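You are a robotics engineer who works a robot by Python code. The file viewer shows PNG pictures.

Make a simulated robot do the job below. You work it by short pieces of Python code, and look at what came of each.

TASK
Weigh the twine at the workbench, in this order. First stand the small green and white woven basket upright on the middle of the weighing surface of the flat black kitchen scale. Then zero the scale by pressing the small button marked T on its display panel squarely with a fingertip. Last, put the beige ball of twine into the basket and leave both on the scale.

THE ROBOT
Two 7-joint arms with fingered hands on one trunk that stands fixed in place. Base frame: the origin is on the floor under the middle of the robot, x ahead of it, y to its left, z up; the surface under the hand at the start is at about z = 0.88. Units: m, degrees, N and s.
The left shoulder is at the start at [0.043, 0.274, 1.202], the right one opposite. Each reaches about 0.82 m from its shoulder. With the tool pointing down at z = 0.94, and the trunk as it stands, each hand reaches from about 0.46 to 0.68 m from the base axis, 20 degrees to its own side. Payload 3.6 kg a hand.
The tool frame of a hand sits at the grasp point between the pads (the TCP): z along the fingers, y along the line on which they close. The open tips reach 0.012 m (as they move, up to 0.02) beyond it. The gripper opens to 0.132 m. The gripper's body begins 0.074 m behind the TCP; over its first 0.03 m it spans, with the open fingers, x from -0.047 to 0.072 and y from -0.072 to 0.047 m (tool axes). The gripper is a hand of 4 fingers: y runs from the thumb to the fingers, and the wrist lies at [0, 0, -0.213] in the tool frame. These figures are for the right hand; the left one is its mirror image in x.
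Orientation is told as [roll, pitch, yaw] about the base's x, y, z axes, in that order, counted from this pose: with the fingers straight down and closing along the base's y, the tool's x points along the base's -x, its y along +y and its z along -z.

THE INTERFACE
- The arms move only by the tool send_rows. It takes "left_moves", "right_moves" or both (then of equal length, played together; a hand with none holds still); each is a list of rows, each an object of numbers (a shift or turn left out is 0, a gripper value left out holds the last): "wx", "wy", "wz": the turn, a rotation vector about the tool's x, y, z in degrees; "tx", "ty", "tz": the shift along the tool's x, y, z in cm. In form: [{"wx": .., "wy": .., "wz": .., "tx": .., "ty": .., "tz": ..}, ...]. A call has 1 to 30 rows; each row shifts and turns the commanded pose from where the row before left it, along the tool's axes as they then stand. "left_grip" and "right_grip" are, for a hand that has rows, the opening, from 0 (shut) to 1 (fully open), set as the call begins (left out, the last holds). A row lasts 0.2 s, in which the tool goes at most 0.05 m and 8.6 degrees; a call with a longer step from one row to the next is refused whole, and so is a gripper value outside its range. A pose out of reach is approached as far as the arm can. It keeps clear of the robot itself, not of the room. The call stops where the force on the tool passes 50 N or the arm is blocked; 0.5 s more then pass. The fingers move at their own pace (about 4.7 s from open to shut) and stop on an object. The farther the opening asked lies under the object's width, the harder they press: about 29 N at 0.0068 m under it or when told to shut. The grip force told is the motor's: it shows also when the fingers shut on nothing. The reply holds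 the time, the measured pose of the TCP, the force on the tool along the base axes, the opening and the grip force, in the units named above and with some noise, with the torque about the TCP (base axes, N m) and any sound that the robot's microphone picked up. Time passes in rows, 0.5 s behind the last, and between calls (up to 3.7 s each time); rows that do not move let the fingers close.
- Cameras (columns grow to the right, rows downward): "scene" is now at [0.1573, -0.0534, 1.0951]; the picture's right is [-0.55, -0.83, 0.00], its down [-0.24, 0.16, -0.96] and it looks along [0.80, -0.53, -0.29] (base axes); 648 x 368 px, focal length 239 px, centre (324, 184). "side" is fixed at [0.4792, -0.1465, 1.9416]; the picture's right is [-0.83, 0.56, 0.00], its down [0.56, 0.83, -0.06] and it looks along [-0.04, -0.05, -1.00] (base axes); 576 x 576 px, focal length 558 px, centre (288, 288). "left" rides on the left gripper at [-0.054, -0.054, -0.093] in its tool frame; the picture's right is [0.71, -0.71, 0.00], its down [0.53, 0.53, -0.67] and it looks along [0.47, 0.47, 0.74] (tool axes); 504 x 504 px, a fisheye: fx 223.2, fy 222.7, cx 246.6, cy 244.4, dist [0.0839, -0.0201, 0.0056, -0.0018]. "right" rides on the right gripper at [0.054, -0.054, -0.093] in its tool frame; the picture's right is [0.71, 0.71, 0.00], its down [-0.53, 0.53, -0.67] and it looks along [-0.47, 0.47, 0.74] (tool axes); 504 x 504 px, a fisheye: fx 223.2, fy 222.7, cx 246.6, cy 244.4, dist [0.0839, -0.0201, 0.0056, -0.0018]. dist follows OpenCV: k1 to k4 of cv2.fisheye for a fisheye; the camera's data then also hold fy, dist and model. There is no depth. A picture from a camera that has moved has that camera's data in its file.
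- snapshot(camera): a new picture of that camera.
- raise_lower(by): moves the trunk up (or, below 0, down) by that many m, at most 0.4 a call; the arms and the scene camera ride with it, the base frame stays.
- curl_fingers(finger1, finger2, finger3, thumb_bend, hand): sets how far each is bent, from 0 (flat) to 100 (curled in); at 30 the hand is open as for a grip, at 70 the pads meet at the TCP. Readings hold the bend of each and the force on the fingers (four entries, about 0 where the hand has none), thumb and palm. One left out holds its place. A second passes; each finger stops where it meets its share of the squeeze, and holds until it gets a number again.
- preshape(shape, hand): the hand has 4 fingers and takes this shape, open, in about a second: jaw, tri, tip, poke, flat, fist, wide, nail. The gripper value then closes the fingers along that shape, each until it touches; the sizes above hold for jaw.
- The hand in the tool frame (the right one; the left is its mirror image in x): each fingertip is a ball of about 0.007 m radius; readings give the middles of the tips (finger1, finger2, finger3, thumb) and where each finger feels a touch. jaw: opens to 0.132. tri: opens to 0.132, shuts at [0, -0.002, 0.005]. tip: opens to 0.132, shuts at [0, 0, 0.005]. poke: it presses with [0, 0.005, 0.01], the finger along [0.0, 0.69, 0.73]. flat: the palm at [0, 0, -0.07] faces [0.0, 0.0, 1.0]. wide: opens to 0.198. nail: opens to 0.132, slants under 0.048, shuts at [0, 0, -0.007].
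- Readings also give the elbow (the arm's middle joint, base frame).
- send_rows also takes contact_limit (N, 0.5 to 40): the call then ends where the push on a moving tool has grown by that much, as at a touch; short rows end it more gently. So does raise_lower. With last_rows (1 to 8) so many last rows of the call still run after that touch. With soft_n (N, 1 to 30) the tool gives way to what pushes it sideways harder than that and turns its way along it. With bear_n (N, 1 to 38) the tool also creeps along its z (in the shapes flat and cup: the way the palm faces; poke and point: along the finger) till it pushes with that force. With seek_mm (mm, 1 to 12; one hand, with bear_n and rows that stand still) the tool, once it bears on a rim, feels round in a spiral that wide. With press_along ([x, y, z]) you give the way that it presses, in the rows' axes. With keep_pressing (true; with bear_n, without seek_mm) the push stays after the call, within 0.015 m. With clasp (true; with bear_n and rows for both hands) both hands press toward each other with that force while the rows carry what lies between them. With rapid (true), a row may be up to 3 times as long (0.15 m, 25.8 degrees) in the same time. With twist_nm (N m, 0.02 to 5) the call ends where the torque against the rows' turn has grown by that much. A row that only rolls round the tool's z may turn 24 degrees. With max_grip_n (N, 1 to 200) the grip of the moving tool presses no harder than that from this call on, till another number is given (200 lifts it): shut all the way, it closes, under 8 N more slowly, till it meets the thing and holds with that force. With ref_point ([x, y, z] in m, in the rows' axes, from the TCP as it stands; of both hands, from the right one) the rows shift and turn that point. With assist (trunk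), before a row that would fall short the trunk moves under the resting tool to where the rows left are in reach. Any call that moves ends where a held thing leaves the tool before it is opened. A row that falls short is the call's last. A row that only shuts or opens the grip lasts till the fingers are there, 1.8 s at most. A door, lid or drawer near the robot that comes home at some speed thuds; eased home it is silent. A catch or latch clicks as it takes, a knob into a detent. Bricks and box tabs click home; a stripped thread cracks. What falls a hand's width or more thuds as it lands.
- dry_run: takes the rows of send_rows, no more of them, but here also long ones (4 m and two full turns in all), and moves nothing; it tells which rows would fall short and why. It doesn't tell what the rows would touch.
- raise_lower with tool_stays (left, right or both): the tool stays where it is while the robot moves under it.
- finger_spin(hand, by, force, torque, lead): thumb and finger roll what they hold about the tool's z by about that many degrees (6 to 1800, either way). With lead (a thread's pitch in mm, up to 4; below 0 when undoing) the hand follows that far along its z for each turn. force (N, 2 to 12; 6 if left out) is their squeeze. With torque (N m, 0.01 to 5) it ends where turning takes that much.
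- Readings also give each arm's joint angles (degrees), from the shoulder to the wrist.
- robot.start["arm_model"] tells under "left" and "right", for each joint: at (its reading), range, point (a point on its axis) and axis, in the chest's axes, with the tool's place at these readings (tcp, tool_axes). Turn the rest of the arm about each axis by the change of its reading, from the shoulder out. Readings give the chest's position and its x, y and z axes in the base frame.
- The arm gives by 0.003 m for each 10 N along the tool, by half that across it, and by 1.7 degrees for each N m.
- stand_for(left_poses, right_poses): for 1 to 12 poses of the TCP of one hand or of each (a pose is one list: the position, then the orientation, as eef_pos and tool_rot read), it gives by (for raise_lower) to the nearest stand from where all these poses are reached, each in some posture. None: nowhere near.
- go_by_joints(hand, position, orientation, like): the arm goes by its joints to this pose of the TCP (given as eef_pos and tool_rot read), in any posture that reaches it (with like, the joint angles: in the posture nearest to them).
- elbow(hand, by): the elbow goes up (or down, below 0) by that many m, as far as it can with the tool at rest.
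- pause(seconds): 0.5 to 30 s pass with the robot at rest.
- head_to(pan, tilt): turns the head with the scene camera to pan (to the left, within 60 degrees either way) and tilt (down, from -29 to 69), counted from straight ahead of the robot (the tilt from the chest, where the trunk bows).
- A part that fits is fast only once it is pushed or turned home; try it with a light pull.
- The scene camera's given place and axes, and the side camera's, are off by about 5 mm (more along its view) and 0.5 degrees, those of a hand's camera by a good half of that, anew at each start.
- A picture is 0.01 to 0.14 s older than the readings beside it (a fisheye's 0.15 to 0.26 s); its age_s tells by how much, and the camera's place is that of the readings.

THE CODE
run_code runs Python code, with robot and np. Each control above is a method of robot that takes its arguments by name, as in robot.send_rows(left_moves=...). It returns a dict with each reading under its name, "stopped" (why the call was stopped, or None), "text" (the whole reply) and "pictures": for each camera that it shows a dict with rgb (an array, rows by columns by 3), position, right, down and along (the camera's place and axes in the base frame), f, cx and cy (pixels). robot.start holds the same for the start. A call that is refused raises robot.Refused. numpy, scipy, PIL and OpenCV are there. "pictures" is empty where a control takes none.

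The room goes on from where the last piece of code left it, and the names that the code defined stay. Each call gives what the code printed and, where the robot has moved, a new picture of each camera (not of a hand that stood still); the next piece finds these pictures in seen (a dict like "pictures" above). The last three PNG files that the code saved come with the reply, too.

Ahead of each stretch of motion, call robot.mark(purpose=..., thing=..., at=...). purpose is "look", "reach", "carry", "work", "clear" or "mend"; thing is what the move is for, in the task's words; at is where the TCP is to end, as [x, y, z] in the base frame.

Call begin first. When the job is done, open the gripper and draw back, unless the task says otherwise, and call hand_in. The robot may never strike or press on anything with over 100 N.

Request:
begin()

```text
The code runs in /workdir/runs/start0.
time: 0.0
left_eef_pos: [0.4158, -0.0466, 1.1734]
left_tool_rot: [0.0, 0.0, 0.0]
left_ft_force: [0.5, 0.6, -0.9]
left_moment: [-0.04, 0.0, -0.01]
left_gripper_width: 0.1318
left_grip_force: 0.0
left_shape: jaw
left_bend: [30.0, 30.0, 30.0, 30.0]
left_finger forces: [0.0, 0.1, 0.1, 0.1, 0.0, 0.0]
left_fingertips: [[-0.0722, 0.0009, 0.0052], [0.0, 0.0731, 0.005], [0.0728, 0.0004, 0.0054], [0.001, -0.0724, 0.0049]]
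left_joint angles: [113.4, 19.6, -67.6, 69.9, -70.7, 101.6, -12.4]
left_elbow: [0.327, 0.2216, 1.3215]
right_eef_pos: [0.3276, -0.4412, 1.1896]
right_tool_rot: [0.0, 0.0, 0.0]
right_ft_force: [0.6, 0.3, 0.9]
right_moment: [0.03, 0.02, -0.01]
right_gripper_width: 0.1317
right_grip_force: 0.2
right_shape: jaw
right_bend: [30.0, 30.0, 30.0, 30.0]
right_finger forces: [0.1, 0.0, 0.0, 0.1, 0.0, 0.0]
right_fingertips: [[0.0723, -0.0001, 0.0051], [-0.0002, 0.0716, 0.0056], [-0.0724, -0.0003, 0.0048], [-0.0005, -0.0719, 0.0052]]
right_joint angles: [5.5, 130.1, 9.1, 105.9, -47.9, 90.4, 109.6]
right_elbow: [0.0469, -0.5181, 1.3804]
trunk travel left (down, up): [-0.452, 0.224]
chest position: [0.0046, 0.0009, 1.1746]
chest axes: [[0.9998, -0.0004, -0.0211], [0.0004, 1.0, 0.0001], [0.0211, -0.0001, 0.9998]]
head pan, tilt: [-33.4, 16.7]
at 0 s; pictures: scene, right, left, side
```

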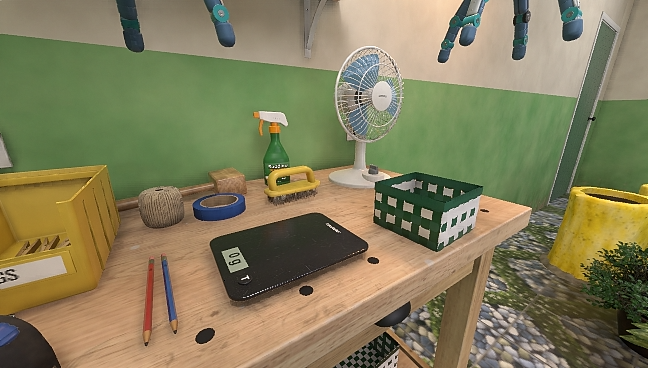

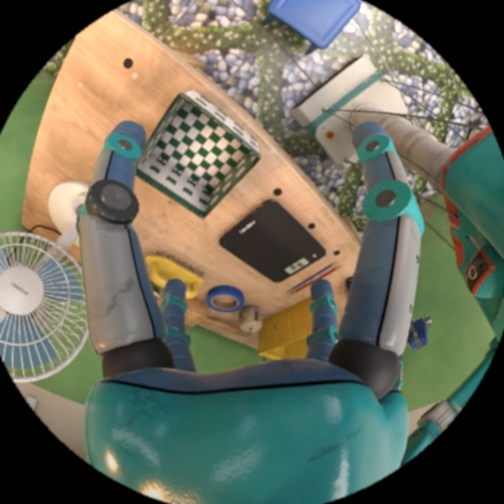

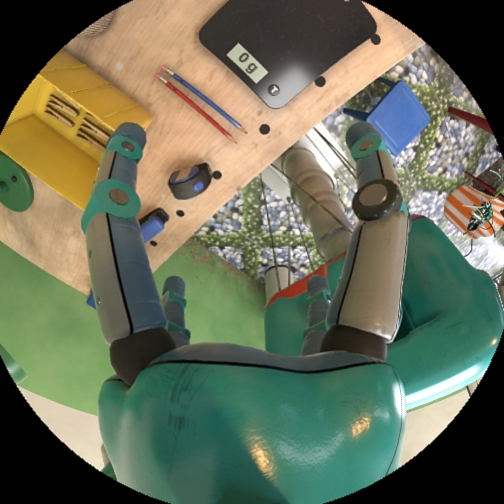

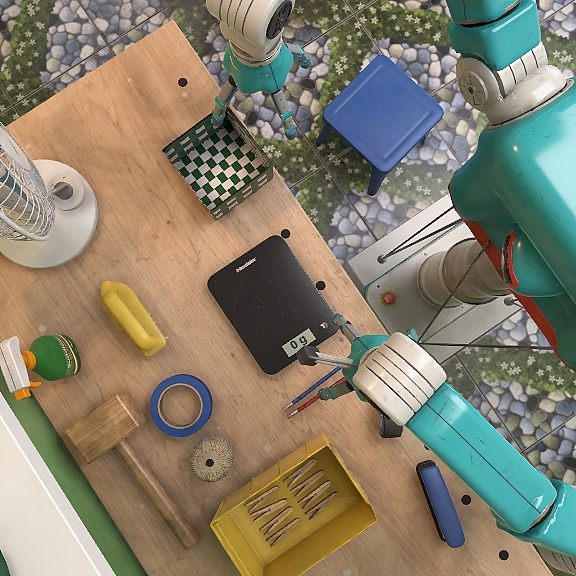

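```python
from PIL import Image
import cv2
S=robot.start
print(S.keys())
P=S['pictures']
for k,v in P.items():
    print(k,{a:(b if a!='rgb' else b.shape) for a,b in v.items()})
print(S['arm_model'])
def crop(p,box,scale,name):
    im=Image.fromarray(p['rgb']).crop(box)
    im=im.resize((im.width*scale,im.height*scale),Image.BICUBIC); im.save(name)
crop(P['side'],(140,90,360,390),4,'a.png')
crop(P['scene'],(190,150,500,320),4,'b.png')
crop(P['right'],(110,70,350,350),4,'c.png')
```

```text
dict_keys(['stopped', 'text', 'time', 'left_eef_pos', 'left_tool_rot', 'left_ft_force', 'left_moment', 'left_gripper_width', 'left_grip_force', 'left_shape', 'left_bend', 'left_finger forces', 'left_fingertips', 'left_joint angles', 'left_elbow', 'right_eef_pos', 'right_tool_rot', 'right_ft_force', 'right_moment', 'right_gripper_width', 'right_grip_force', 'right_shape', 'right_bend', 'right_finger forces', 'right_fingertips', 'right_joint angles', 'right_elbow', 'trunk travel left (down, up)', 'chest position', 'chest axes', 'head pan, tilt', 'pictures', 'arm_model'])
scene {'position': array([ 0.1573, -0.0534,  1.0951]), 'right': array([-5.502e-01, -8.350e-01,  3.000e-04]), 'down': array([-0.2406,  0.1581, -0.9577]), 'along': array([ 0.7996, -0.527 , -0.2879]), 'f': 239.0, 'cx': 324.0, 'cy': 184.0, 'age_s': 0.034, 'rgb': (368, 648, 3)}
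right {'position': array([ 0.272 , -0.4952,  1.2812]), 'right': array([-7.053e-01,  7.090e-01,  3.000e-04]), 'down': array([0.5275, 0.5244, 0.6684]), 'along': array([ 0.4736,  0.4715, -0.7438]), 'f': 223.2, 'cx': 246.6, 'cy': 244.4, 'fy': 222.7, 'dist': array([ 0.0839, -0.0201,  0.0056, -0.0018]), 'model': 'fisheye', 'age_s': 0.211, 'rgb': (504, 504, 3)}
left {'position': array([ 0.4718, -0.1009,  1.2641]), 'right': array([-0.7072, -0.707 ,  0.0012]), 'down': array([-0.5257,  0.5269,  0.6678]), 'along': array([-0.4728,  0.4717, -0.7443]), 'f': 223.2, 'cx': 246.6, 'cy': 244.4, 'fy': 222.7, 'dist': array([ 0.0839, -0.0201,  0.0056, -0.0018]), 'model': 'fisheye', 'age_s': 0.178, 'rgb': (504, 504, 3)}
side {'position': array([ 0.4792, -0.1465,  1.9416]), 'right': array([-0.8268,  0.5625,  0.    ]), 'down': array([ 0.5614,  0.8251, -0.0639]), 'along': array([-0.0359, -0.0528, -0.998 ]), 'f': 558.4, 'cx': 288.0, 'cy': 288.0, 'age_s': 0.043, 'rgb': (576, 576, 3)}
{'left': {'at': [113.43, 19.56, -67.64, 69.87, -70.72, 101.58, -12.41], 'range': [[-66.0, 170.0], [-23.0, 147.0], [-147.0, 147.0], [2.0, 144.0], [-164.0, 164.0], [-115.0, 115.0], [-172.0, 172.0]], 'point': [[0.0191, 0.2147, 0.0015], [0.0375, 0.2744, 0.0283], [0.1233, 0.2671, 0.0651], [0.3201, 0.2212, 0.153], [0.3654, 0.1408, 0.1819], [0.4058, -0.0465, 0.2221], [0.4069, -0.0466, 0.1671]], 'axis': [[0.0002, -0.9554, -0.2955], [-0.3983, -0.2711, 0.8763], [-0.9165, 0.0779, -0.3924], [0.3828, -0.1142, -0.9167], [-0.2063, 0.9567, -0.2053], [0.9764, 0.215, 0.0207], [-0.0213, 0.0002, 0.9998]], 'slides': [False, False, False, False, False, False, False], 'tcp': [0.4103, -0.0466, 0.0092], 'tool_axes': [[-0.9998, 0.0, -0.0213], [0.0, 1.0, -0.0002], [0.0213, -0.0002, -0.9998]]}, 'right': {'at': [5.45, 130.1, 9.14, 105.93, -47.86,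 90.36, 109.62], 'range': [[-66.0, 170.0], [-23.0, 147.0], [-147.0, 147.0], [2.0, 144.0], [-164.0, 164.0], [-115.0, 115.0], [-172.0, 172.0]], 'point': [[0.0191, -0.2145, 0.0015], [0.021, -0.2825, 0.0016], [0.0175, -0.3541, 0.0617], [0.0376, -0.5175, 0.2082], [0.1311, -0.5071, 0.2304], [0.3155, -0.4415, 0.2356], [0.3167, -0.4415, 0.1806]], 'axis': [[-0.0002, -0.9553, 0.2956], [-0.9954, -0.0281, -0.0915], [-0.0375, -0.7654, 0.6425], [-0.245, 0.6304, 0.7366], [0.9419, 0.3349, 0.0267], [-0.3349, 0.9422, -0.007], [0.0215, 0.0002, -0.9998]], 'slides': [False, False, False, False, False, False, False], 'tcp': [0.3201, -0.4414, 0.0228], 'tool_axes': [[-0.9998, 0.0008, -0.0215], [0.0008, 1.0, 0.0003], [0.0215, 0.0002, -0.9998]]}}
at 0 s; pictures: a.png, b.png, c.png
```

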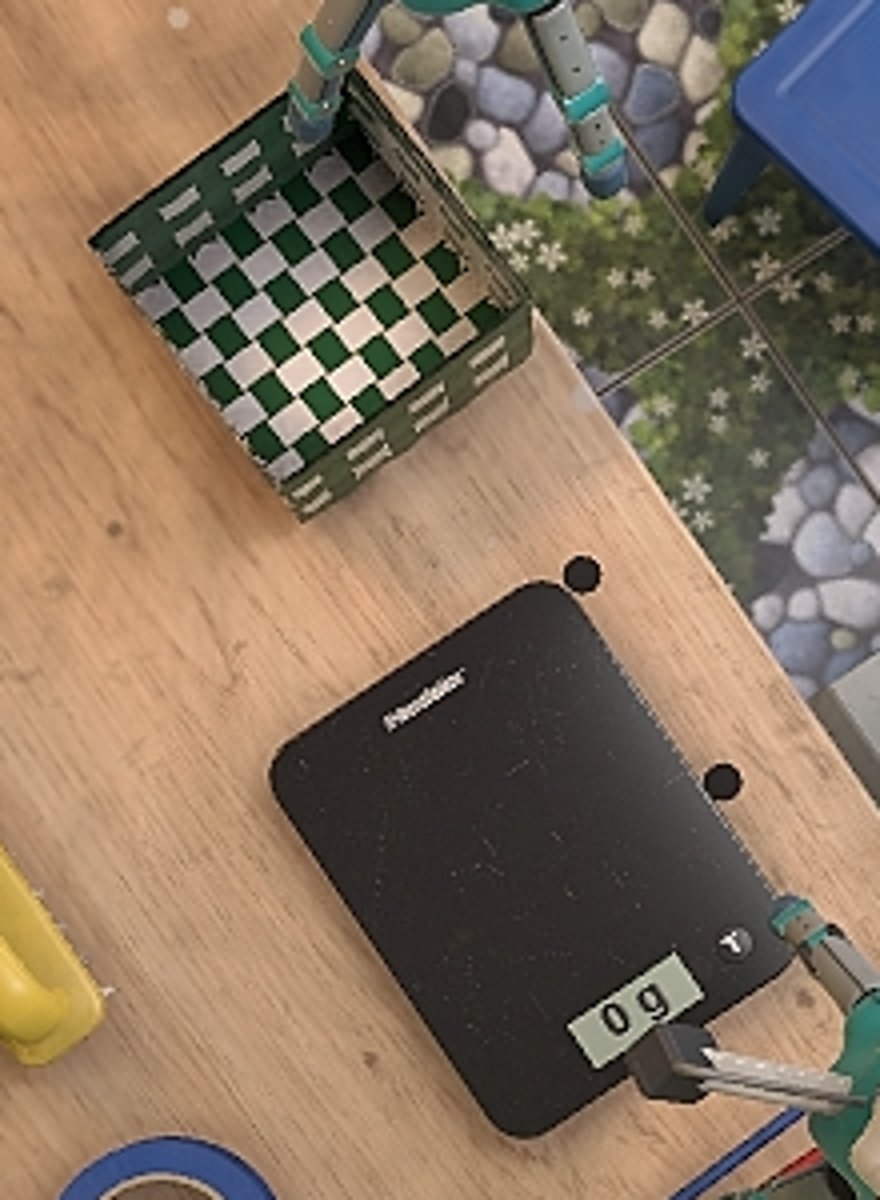

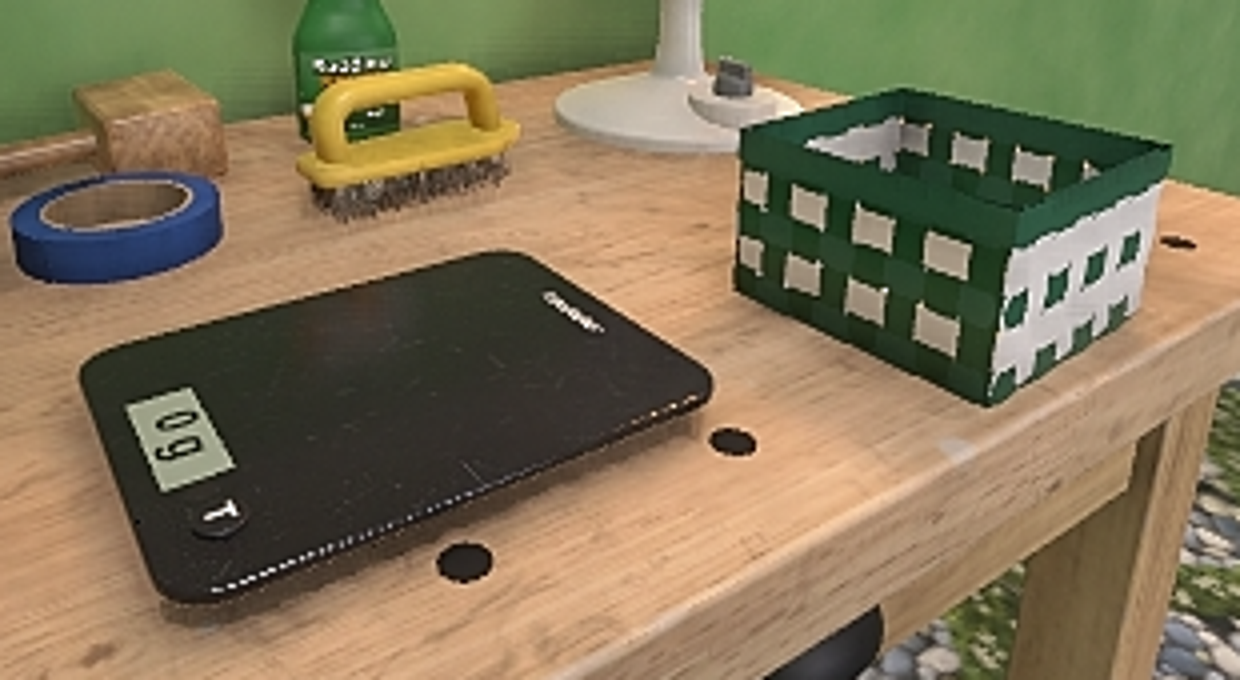

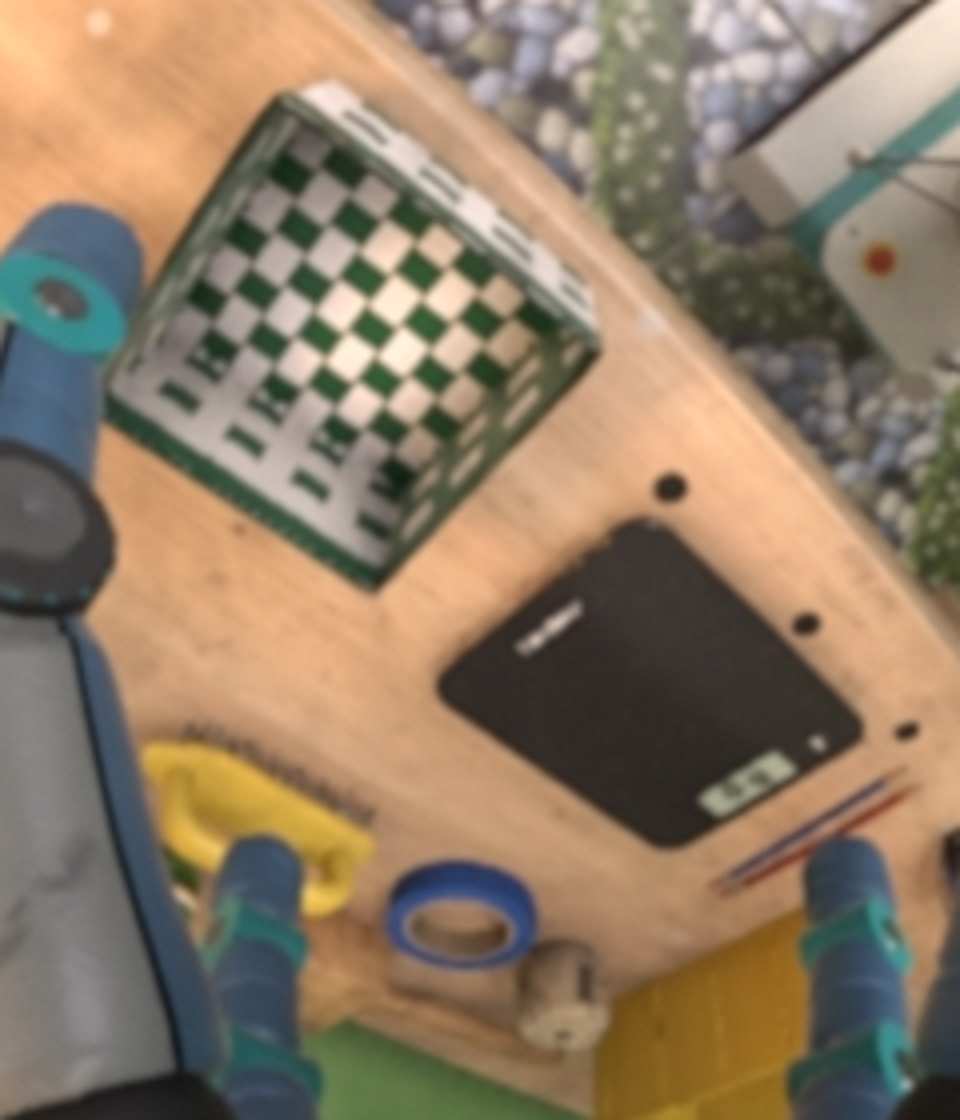

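```python
from scipy.spatial.transform import Rotation as Rot
np.set_printoptions(precision=4,suppress=True)
def ray(p,u,v):
    if p.get('model')=='fisheye':
        K=np.array([[p['f'],0,p['cx']],[0,p['fy'],p['cy']],[0,0,1]])
        x,y=cv2.fisheye.undistortPoints(np.array([[[u,v]]],float),K,np.array(p['dist']))[0,0]
    else:
        x,y=(u-p['cx'])/p['f'],(v-p['cy'])/p['f']
    d=x*np.array(p['right'])+y*np.array(p['down'])+np.array(p['along'])
    return np.array(p['position']),d/np.linalg.norm(d)
def proj(p,X):
    d=np.array(X)-p['position']; c=np.array([d@p['right'],d@p['down'],d@p['along']])
    if p.get('model')=='fisheye':
        r=np.hypot(c[0],c[1]); th=np.arctan2(r,c[2]); k=p['dist']
        td=th*(1+k[0]*th**2+k[1]*th**4+k[2]*th**6+k[3]*th**8)
        return np.array([p['cx']+p['f']*td*c[0]/r,p['cy']+p['fy']*td*c[1]/r])
    return np.array([p['cx']+p['f']*c[0]/c[2],p['cy']+p['f']*c[1]/c[2]])
def onz(p,u,v,z):
    o,d=ray(p,u,v); return o+d*(z-o[2])/d[2]
def tri(obs):
    A=np.zeros((3,3));b=np.zeros(3)
    rs=[ray(*o) for o in obs]
    for o,d in rs:
        M=np.eye(3)-np.outer(d,d);A+=M;b+=M@o
    X=np.linalg.solve(A,b)
    return X,[round(float(np.linalg.norm(np.cross(X-o,d))),4) for o,d in rs]
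sd=lambda x,y:(P['side'],140+x/4-.5,90+y/4-.5)
sc=lambda x,y:(P['scene'],190+x/4-.5,150+y/4-.5)
rr=lambda x,y:(P['right'],110+x/4-.5,70+y/4-.5)
lf=lambda x,y:(P['left'],x,y)
print('hole1',tri([sd(582,574),sc(733,441),rr(670,488),lf(376,40)]))
print('hole2',tri([sd(722,781),sc(465,562),rr(806,625),lf(320.5,81.5)]))
print('T',tri([sd(735,943),sc(219,513),rr(819,744),lf(274,90)]))
print('basket top near-left (x-,y+)',tri([sd(530,298),sc(1018,213),rr(598,348)]))
print('basket top (x+,y+)',tri([sd(283,489),sc(741,129),rr(376,588)]))
print('basket top (x+,y-)',tri([sd(89,241),sc(902,88),rr(100,405)]))
print('basket top (x-,y-)',tri([sd(348,55),sc(1172,146),rr(280,97)]))
print('basket bot (x-,y+)',tri([sd(530,355),sc(988,407)]))
print('basket bot (x+,y+)',tri([sd(303,523),sc(736,288)]))
print('twine',tri([(P['side'],211,459),(P['scene'],161,206),rr(563,995)]))
crop(P['side'],(130,360,330,540),5,'a.png')
crop(P['scene'],(90,150,270,260),6,'b.png')
crop(P['left'],(180,0,400,140),5,'c.png')
```

```text
hole1 (array([ 0.3853, -0.2966,  0.8752]), [0.0028, 0.0018, 0.0021, 0.0048])
hole2 (array([ 0.3854, -0.1759,  0.876 ]), [0.0027, 0.0018, 0.003, 0.0054])
T (array([ 0.4256, -0.1097,  0.897 ]), [0.0027, 0.0018, 0.0031, 0.0053])
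basket top near-left (x-,y+) (array([ 0.3423, -0.3995,  0.9595]), [0.0013, 0.0022, 0.0027])
basket top (x+,y+) (array([ 0.4827, -0.39  ,  0.9612]), [0.0021, 0.0015, 0.0023])
basket top (x+,y-) (array([ 0.4916, -0.5304,  0.9615]), [0.0005, 0.0024, 0.0023])
basket top (x-,y-) (array([ 0.3494, -0.5393,  0.9614]), [0.0038, 0.0026, 0.0042])
basket bot (x-,y+) (array([ 0.3452, -0.3977,  0.8749]), [0.0017, 0.0017])
basket bot (x+,y+) (array([ 0.4825, -0.3908,  0.8755]), [0.001, 0.001])
twine (array([ 0.7317, -0.0229,  0.91  ]), [0.001, 0.0031, 0.0027])
at 0 s; pictures: a.png, b.png, c.png
```

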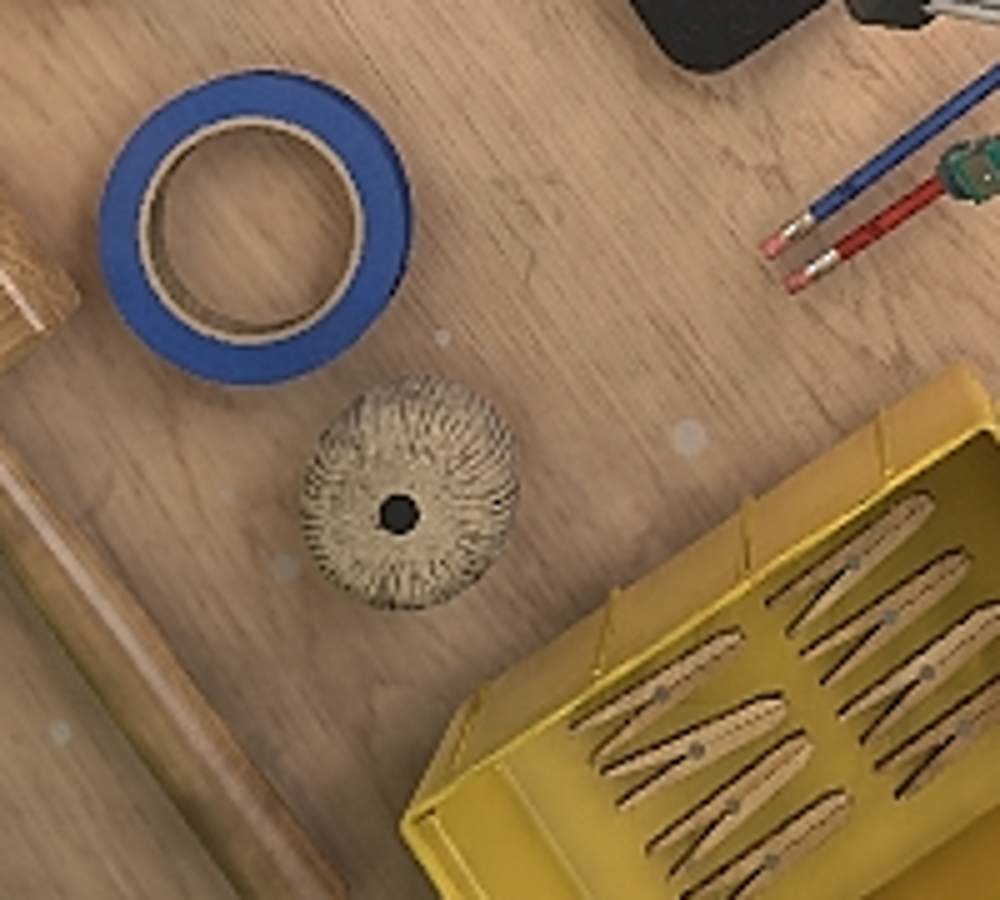

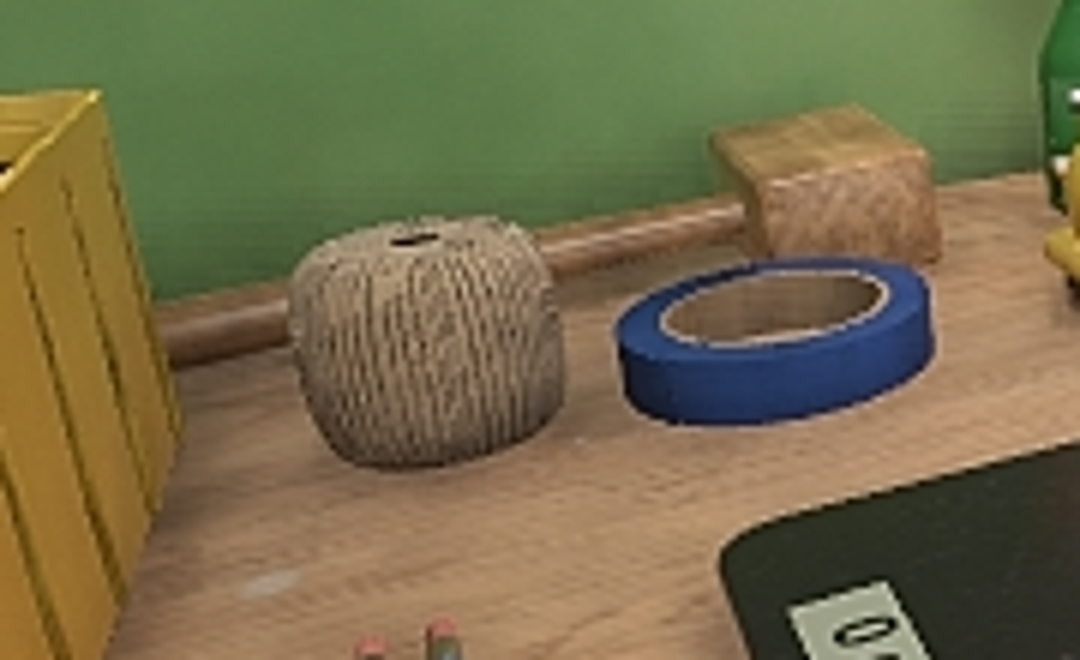

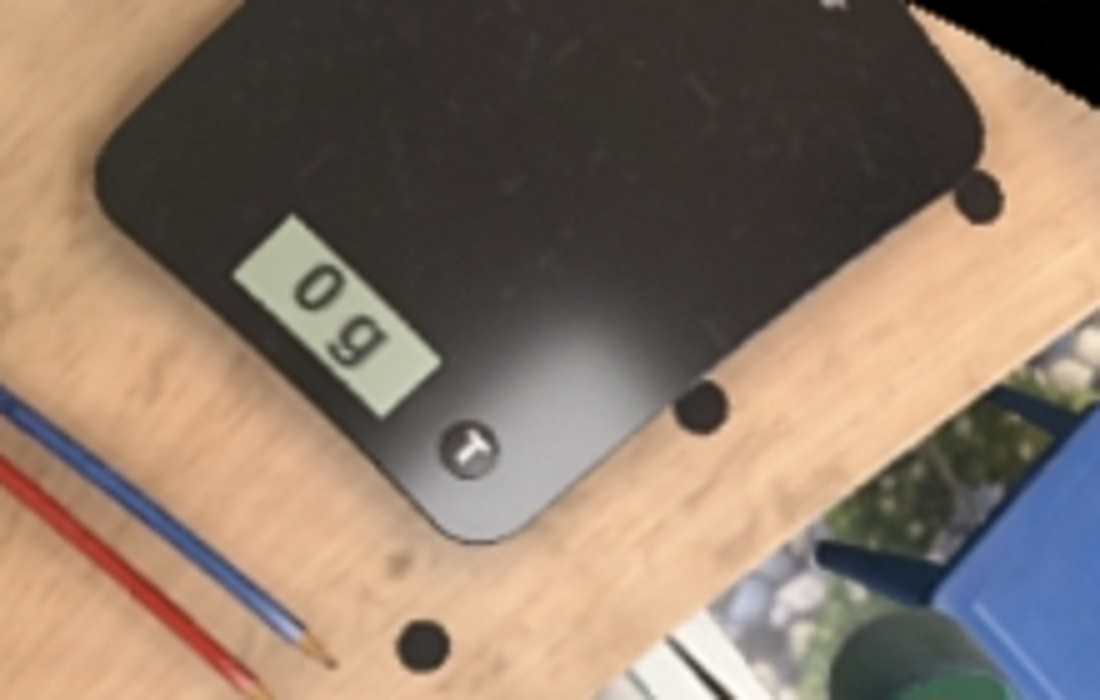

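```python
from scipy.optimize import least_squares
def _sd(x,y): return ('side',140+x/4-.5,90+y/4-.5)
def _sc(x,y): return ('scene',190+x/4-.5,150+y/4-.5)
def _rr(x,y): return ('right',110+x/4-.5,70+y/4-.5)
def _sd2(x,y): return ('side',130+x/5-.5,360+y/5-.5)
def _sc2(x,y): return ('scene',90+x/6-.5,150+y/6-.5)
def _lf(x,y): return ('left',180+x/5-.5,y/5-.5)
OBS={
'hole1':[_sd(582,574),_sc(733,441),_rr(670,488),_lf(979,197)],
'hole2':[_sd(722,781),_sc(465,562),_rr(806,625),_lf(701,407)],
'hole3':[('scene',204.5,335.5),_rr(906,731),_lf(424,646)],
'hole0':[('side',182.3,82),_sc(1178,243),('right',128,63)],
'T':[_sd(735,943),_sc(219,513),_rr(819,744),_lf(470,449)],
'd1':[_sd(567,1024),_sc(124,405),_lf(293,213),_rr(697,797)],
'd2':[_sd(675,952),_sc(190,387),_lf(442,361),_rr(778,752)],
'd3':[_sd(705,996),_sc(236,467),_lf(384,419),_rr(797,773)],
'd4':[_sd(597,1068),_sc(164,492),_lf(232,274),_rr(717,820)],
'b1':[_sd(530,298),_sc(1018,213),_rr(598,348)],
'b2':[_sd(283,489),_sc(741,129),_rr(376,588)],
'b3':[_sd(89,241),_sc(902,88)],
'b4':[_sc(1172,146),_rr(280,97)],
'bb1':[_sd(530,355),_sc(988,407)],
'bb2':[_sd(303,523),_sc(736,288)],
'tw':[_sd2(398,514),_sc2(415,239),_rr(564,1034)],
'pen_red':[_sd2(790,288),('left',156,77),_rr(722,891)],
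'bin_top':[_sd2(400,828),_sc2(100,92)],
}
cams=['side','scene','right','left']
def adj(p,d):
    q=dict(p);R=Rot.from_rotvec(d[3:]).as_matrix()
    q['position']=p['position']+d[:3]
    for a in('right','down','along'): q[a]=R@p[a]
    return q
names=list(OBS)
X0=np.array([tri([(P[c],u,v) for c,u,v in OBS[n]])[0] for n in names])
sig={'side':(.004,.005),'scene':(.004,.005),'right':(.002,.004),'left':(.002,.004)}
def res(x):
    Q={c:adj(P[c],x[6*i:6*i+6]) for i,c in enumerate(cams)}
    X=x[24:].reshape(-1,3);r=[]
    for n,Xn in zip(names,X):
        for c,u,v in OBS[n]: r+=list((proj(Q[c],Xn)-[u,v])/0.5)
    for i,c in enumerate(cams): r+=list(x[6*i:6*i+3]/sig[c][0])+list(x[6*i+3:6*i+6]/sig[c][1])
    z=X[:4,2]; r+=list((z-z.mean())/.0003)
    z=X[5:9,2]; r+=list((z-z.mean())/.0003)
    return np.array(r)
sol=least_squares(res,np.r_[np.zeros(24),X0.ravel()],loss='soft_l1')
print(sol.x[:24].reshape(4,6),np.sqrt(np.mean(sol.fun**2)))
Q={c:adj(P[c],sol.x[6*i:6*i+6]) for i,c in enumerate(cams)}
PT=dict(zip(names,sol.x[24:].reshape(-1,3)))
for n in names: print(n,PT[n])
def ortho(p,z,x0,x1,y0,y1,s=3000):
    xs=np.arange(x1,x0,-1/s);ys=np.arange(y1,y0,-1/s)
    XX,YY=np.meshgrid(xs,ys,indexing='ij')
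    d=np.stack([XX,YY,np.full_like(XX,z)],-1)-p['position']
    cx,cy,cz=d@p['right'],d@p['down'],d@p['along']
    if p.get('model')=='fisheye':
        r=np.hypot(cx,cy);th=np.arctan2(r,cz);k=p['dist'];td=th*(1+k[0]*th**2+k[1]*th**4+k[2]*th**6+k[3]*th**8)
        u=p['cx']+p['f']*td*cx/r;v=p['cy']+p['fy']*td*cy/r
    else: u=p['cx']+p['f']*cx/cz;v=p['cy']+p['f']*cy/cz
    im=cv2.remap(p['rgb'],u.astype('f4'),v.astype('f4'),cv2.INTER_CUBIC).copy()
    for x in np.arange(np.ceil(x0/.05)*.05,x1,.05):
        r=int(round((x1-x)*s));cv2.line(im,(0,r),(im.shape[1],r),(0,255,255),1);cv2.putText(im,'%.2f'%x,(2,r-2),0,.45,(255,0,0),1)
    for y in np.arange(np.ceil(y0/.05)*.05,y1,.05):
        c=int(round((y1-y)*s));cv2.line(im,(c,0),(c,im.shape[0]),(0,255,255),1);cv2.putText(im,'%.2f'%y,(c+2,12),0,.45,(255,0,0),1)
    return im
Image.fromarray(ortho(Q['side'],PT['d1'][2],.36,.62,-.35,-.05)).save('a.png')
Image.fromarray(ortho(Q['scene'],PT['d1'][2],.36,.62,-.35,-.05)).save('b.png')
Image.fromarray(ortho(Q['side'],.90,.25,1.0,-.75,.3,1000)).save('c.png')
```

```text
[[ 0.0011 -0.002   0.0026 -0.004   0.0015  0.0013]
 [-0.0035 -0.0029  0.0032  0.0018 -0.0092 -0.0006]
 [ 0.0021  0.0004 -0.0026 -0.003  -0.0045 -0.0006]
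 [-0.0013  0.0007  0.0004  0.0009  0.0021 -0.0037]] 6.88217007042113
hole1 [ 0.3857 -0.3     0.8771]
hole2 [ 0.3861 -0.1793  0.877 ]
hole3 [ 0.3864 -0.0584  0.877 ]
hole0 [ 0.3847 -0.662   0.877 ]
T [ 0.4264 -0.1131  0.8987]
d1 [ 0.5117 -0.1259  0.8996]
d2 [ 0.4517 -0.1253  0.8999]
d3 [ 0.4512 -0.1021  0.8999]
d4 [ 0.5118 -0.1021  0.8997]
b1 [ 0.3425 -0.404   0.9642]
b2 [ 0.482  -0.3942  0.9665]
b3 [ 0.4917 -0.5348  0.9676]
b4 [ 0.3502 -0.5431  0.966 ]
bb1 [ 0.3449 -0.4048  0.8769]
bb2 [ 0.4828 -0.3965  0.8796]
tw [ 0.7278 -0.0301  0.9525]
pen_red [ 0.5775 -0.007   0.8773]
bin_top [0.7702 0.0472 1.0056]
at 0 s; pictures: a.png, b.png, c.png
```

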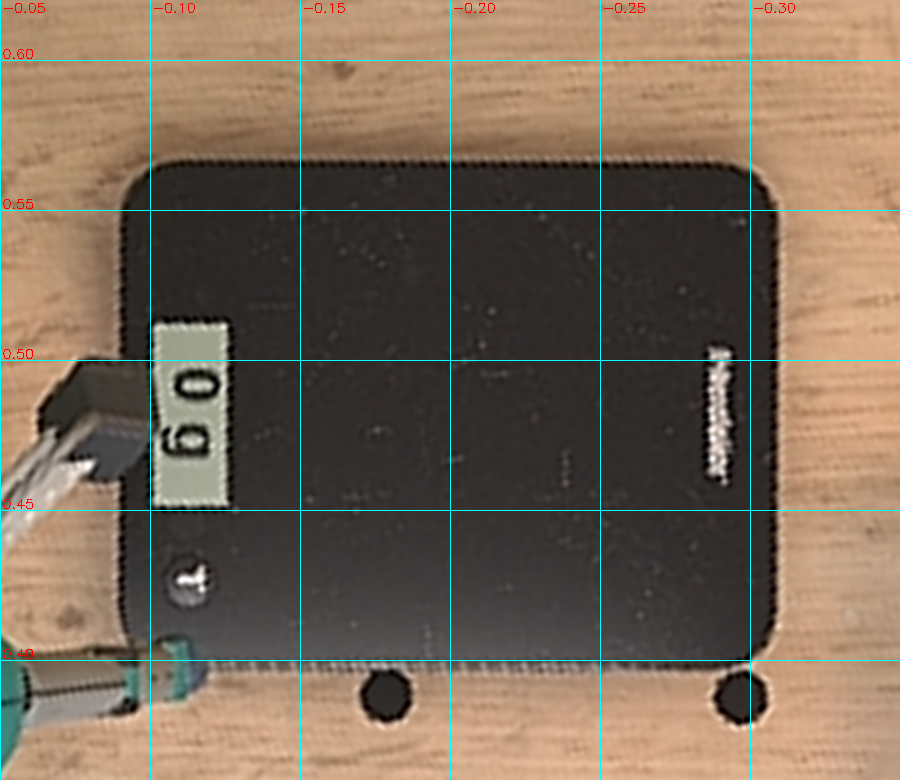

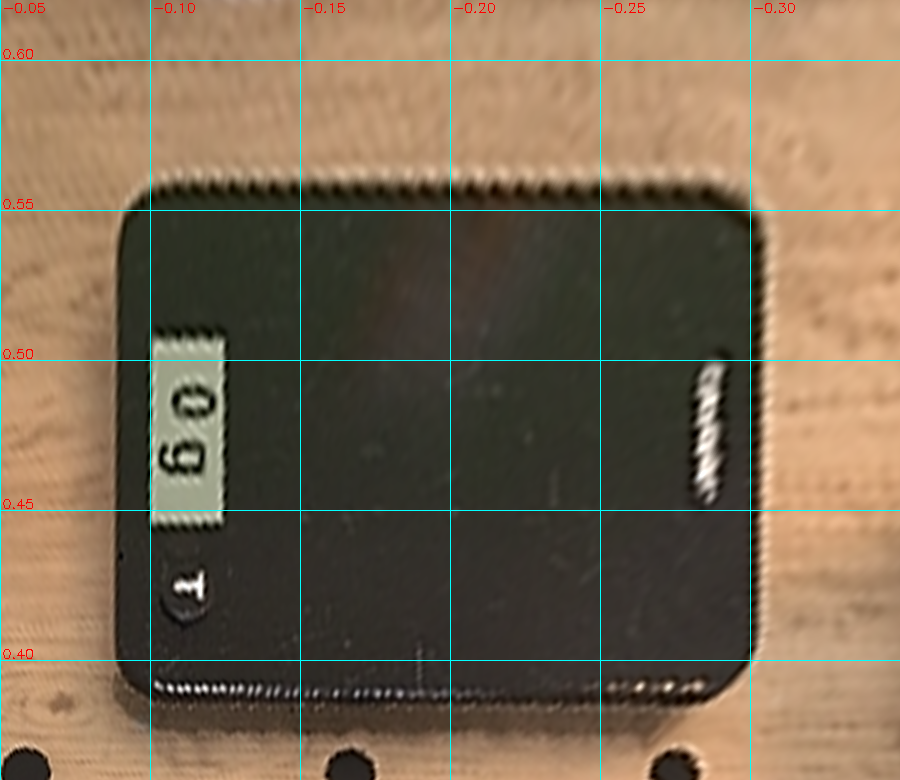

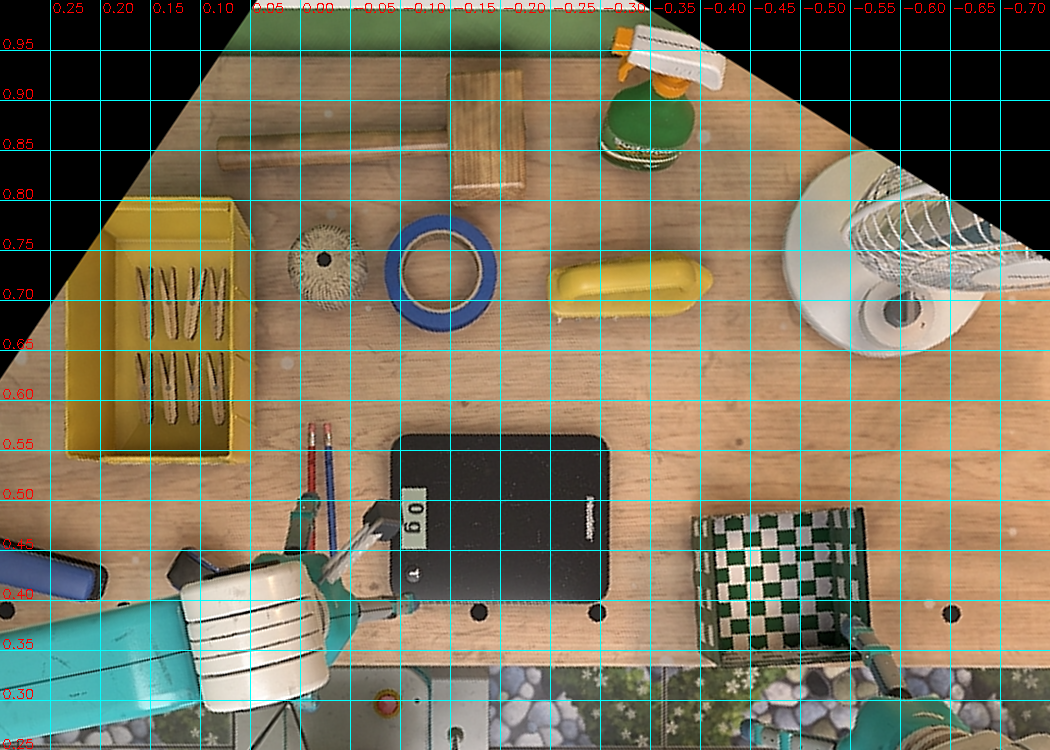

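```python
print(sol.status,sol.nfev,sol.cost)
for n in names: print(n,[(c,np.round(proj(Q[c],PT[n])-[u,v],1).tolist()) for c,u,v in OBS[n]])
```

```text
2 27 224.3823512284219
hole1 [('side', [0.0, 0.3]), ('scene', [0.1, 0.1]), ('right', [-0.0, -0.2]), ('left', [-0.0, -0.2])]
hole2 [('side', [0.2, 0.3]), ('scene', [-0.0, -0.1]), ('right', [-0.3, -0.5]), ('left', [0.1, 0.1])]
hole3 [('scene', [0.0, -0.2]), ('right', [-0.0, -0.3]), ('left', [-0.1, 0.5])]
hole0 [('side', [-0.2, -0.0]), ('scene', [0.2, -0.1]), ('right', [0.2, 0.1])]
T [('side', [-0.1, 0.3]), ('scene', [0.1, -0.1]), ('right', [-0.2, -0.3]), ('left', [-0.0, 0.5])]
d1 [('side', [0.2, 0.1]), ('scene', [16.7, -5.9]), ('left', [-0.1, 0.2]), ('right', [0.2, 0.9])]
d2 [('side', [0.0, 0.3]), ('scene', [11.0, 17.4]), ('left', [-0.2, 0.2]), ('right', [-0.9, 0.8])]
d3 [('side', [-0.2, -0.6]), ('scene', [-17.8, 3.4]), ('left', [0.2, -0.3]), ('right', [-0.3, -0.1])]
d4 [('side', [-0.2, -0.2]), ('scene', [-9.2, -23.2]), ('left', [0.2, -0.1]), ('right', [0.8, -0.6])]
b1 [('side', [0.1, -0.0]), ('scene', [0.1, 0.1]), ('right', [-0.1, 0.2])]
b2 [('side', [-0.3, -0.2]), ('scene', [0.3, 0.5]), ('right', [0.2, 0.7])]
b3 [('side', [-0.1, 0.3]), ('scene', [0.4, -0.0])]
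b4 [('scene', [-0.2, -0.1]), ('right', [0.1, -0.2])]
bb1 [('side', [0.2, -0.9]), ('scene', [-0.5, 0.1])]
bb2 [('side', [0.0, -0.2]), ('scene', [-0.2, 0.0])]
tw [('side', [0.2, 0.0]), ('scene', [0.1, 0.1]), ('right', [-0.2, 0.3])]
pen_red [('side', [0.6, 0.2]), ('left', [-0.0, -1.4]), ('right', [0.2, -0.1])]
bin_top [('side', [-0.3, -0.3]), ('scene', [-0.4, 0.0])]
at 0 s; pictures: none, as the robot has not moved
```

```python
OBS['d1'][1]=_sc(190,387);OBS['d2'][1]=_sc(236,467);OBS['d3'][1]=_sc(164,492);OBS['d4'][1]=_sc(124,405)
sol=least_squares(res,sol.x,loss='soft_l1')
print(sol.x[:24].reshape(4,6),np.sqrt(np.mean(sol.fun**2)))
Q={c:adj(P[c],sol.x[6*i:6*i+6]) for i,c in enumerate(cams)}
PT=dict(zip(names,sol.x[24:].reshape(-1,3)))
for n in names: print(n,PT[n])
Image.fromarray(ortho(Q['side'],PT['d1'][2],.36,.62,-.35,-.05)).save('a.png')
Image.fromarray(ortho(Q['scene'],PT['d1'][2],.36,.62,-.35,-.05)).save('b.png')
crop(P['scene'],(0,0,648,368),2,'c.png')
```

```text
[[ 0.0013 -0.0028  0.0031 -0.0035  0.002   0.0007]
 [-0.0031 -0.0034  0.004   0.0023 -0.0033 -0.0008]
 [ 0.0023  0.0005 -0.0035 -0.0047 -0.0023 -0.0008]
 [-0.0015  0.0008  0.0004  0.0005  0.0026 -0.0025]] 0.6392139528644931
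hole1 [ 0.3852 -0.3007  0.876 ]
hole2 [ 0.3856 -0.1798  0.8759]
hole3 [ 0.3859 -0.0588  0.8759]
hole0 [ 0.384  -0.6629  0.8759]
T [ 0.426  -0.1135  0.8974]
d1 [ 0.5118 -0.1263  0.8953]
d2 [ 0.4507 -0.1257  0.8953]
d3 [ 0.4504 -0.1015  0.8953]
d4 [ 0.5121 -0.1016  0.8954]
b1 [ 0.342  -0.4046  0.9636]
b2 [ 0.4815 -0.3949  0.9651]
b3 [ 0.4913 -0.5358  0.9661]
b4 [ 0.3497 -0.5435  0.9653]
bb1 [ 0.3442 -0.4055  0.8762]
bb2 [ 0.4823 -0.3972  0.878 ]
tw [ 0.7283 -0.0303  0.9496]
pen_red [ 0.5778 -0.0066  0.8742]
bin_top [0.771  0.0472 1.0027]
at 0 s; pictures: a.png, b.png, c.png
```

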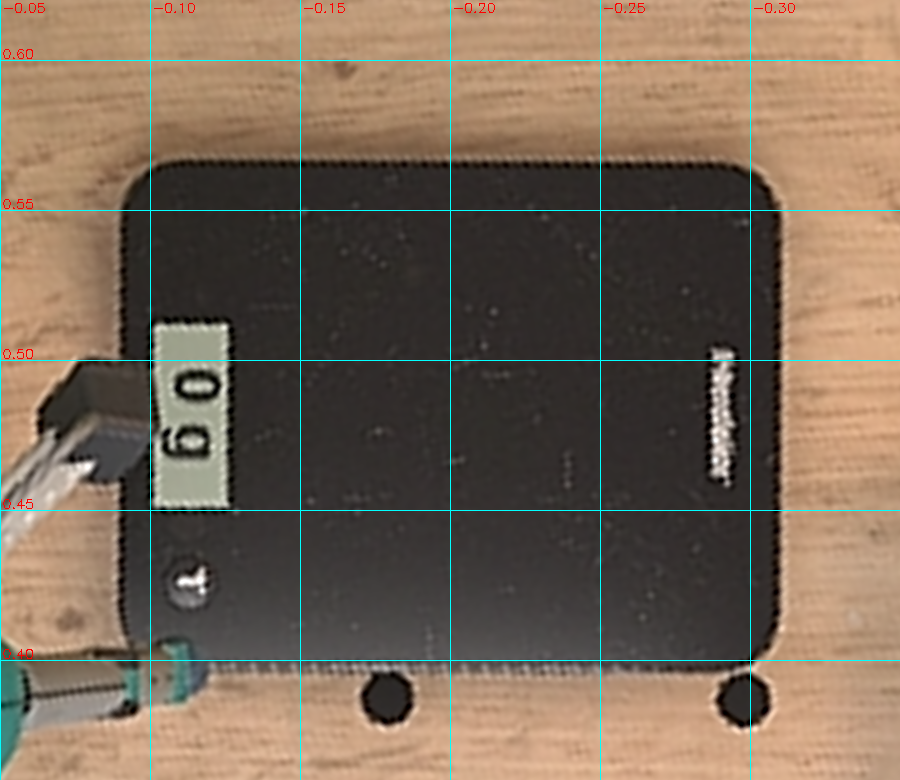

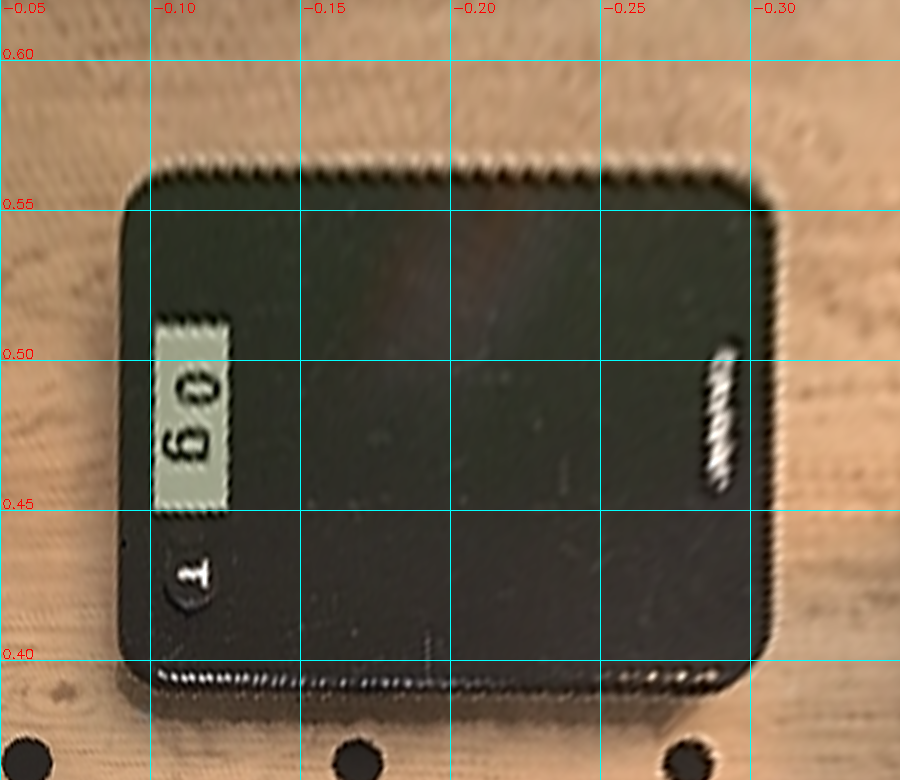

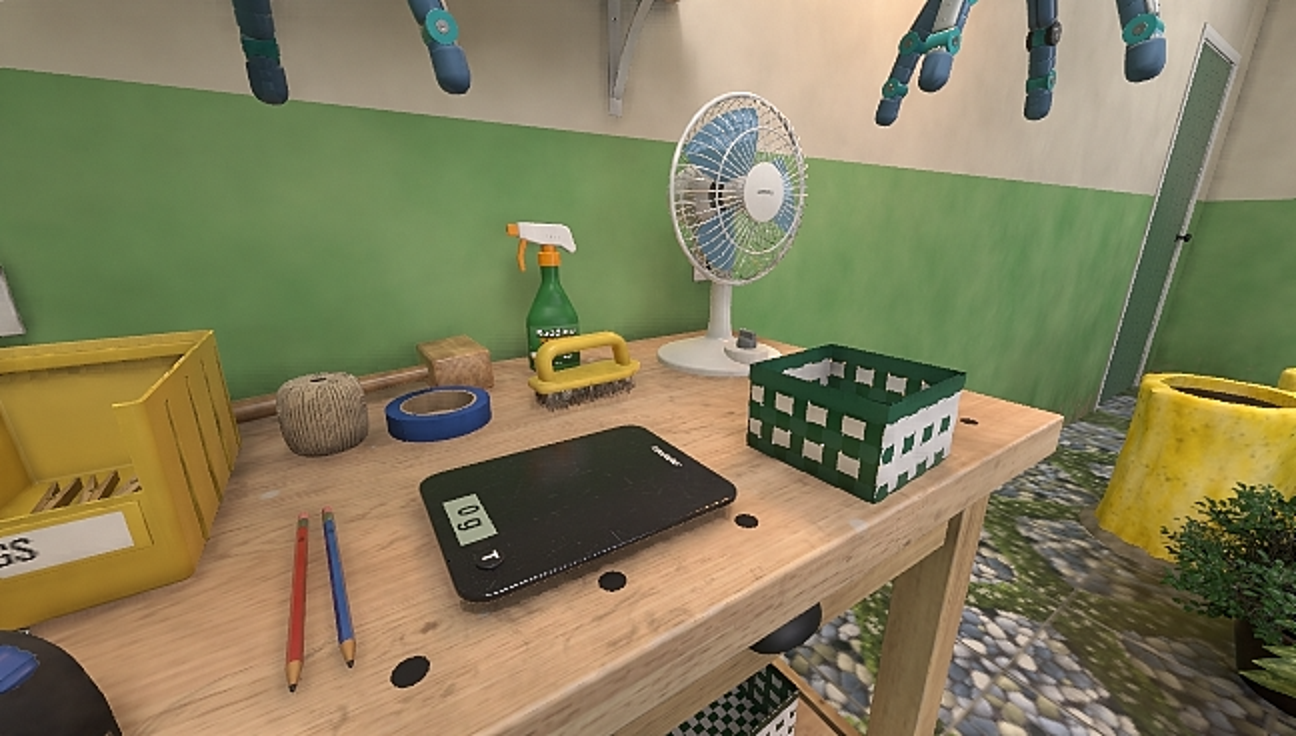

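```python
R0=np.diag([-1.,1,-1])
def toolR(rpy): return Rot.from_euler('xyz',rpy,degrees=True).as_matrix()@R0
tcp=np.array(S['right_eef_pos'])
def onplane_tool(u,v,ax,val):
    o,d=ray(P['right'],u,v);o=np.array([.054,-.054,-.093]);d=R0.T@d
    return o+d*(val-o[ax])/d[ax]
for n,uv,val in[('disc1',(387,199),-.011),('disc2',(375,146),-.009),('tip',(369,135),0),('base',(365,365),0),('prox',(378,290),0)]:
    print(n,onplane_tool(*uv,1,val))
for n,uv,val in[('disc1',(113,201),.013),('disc2',(123,146),.009),('tip',(129,135),0),('base',(135,365),0)]:
    print(n,onplane_tool(*uv,0,val))
crop(P['scene'],(425,0,600,75),7,'a.png')
crop(P['side'],(195,20,325,150),8,'b.png')
crop(P['right'],(60,100,450,420),3,'c.png')
for t in S['right_fingertips']:
    X=tcp+R0@t; print(proj(Q['scene'],X),proj(Q['side'],X),proj(Q['right'],X),proj(P['right'],X))
for t in S['left_fingertips']:
    X=np.array(S['left_eef_pos'])+R0@t; print(proj(Q['scene'],X),proj(Q['side'],X),proj(Q['left'],X),proj(P['left'],X))
```

```text
disc1 [ 0.0615 -0.011  -0.0478]
disc2 [ 0.0718 -0.009  -0.0207]
tip [0.0782 0.     0.0044]
base [ 0.038   0.     -0.0793]
prox [ 0.0472  0.     -0.0627]
disc1 [ 0.013  -0.0597 -0.0491]
disc2 [ 0.009  -0.071  -0.0185]
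tip [ 0.     -0.0772  0.0075]
base [ 0.     -0.0367 -0.0787]
[568.433   29.4149] [304.0346  63.0316] [364.8089 144.1025] [356.8787 144.9086]
[465.269   36.2226] [290.0189 132.9619] [318.703  288.5184] [314.5278 285.7905]
[442.2018  55.0739] [218.122  119.4844] [176.1618 289.4143] [175.2429 286.9904]
[515.619   51.9337] [232.453   50.3141] [131.9752 145.6385] [132.367  147.4088]
[132.5897  41.7977] [325.9884 391.4798] [133.4261 144.9506] [135.0141 148.7411]
[-27.1249  -5.0225] [399.0753 405.586 ] [176.7475 286.7461] [177.5113 288.9053]
[109.0806 -23.4421] [412.0064 331.8017] [317.7549 285.8064] [317.75   288.3199]
[224.8384  34.673 ] [339.6154 317.4458] [362.3996 144.564 ] [362.9969 149.2562]
at 0 s; pictures: a.png, b.png, c.png
```

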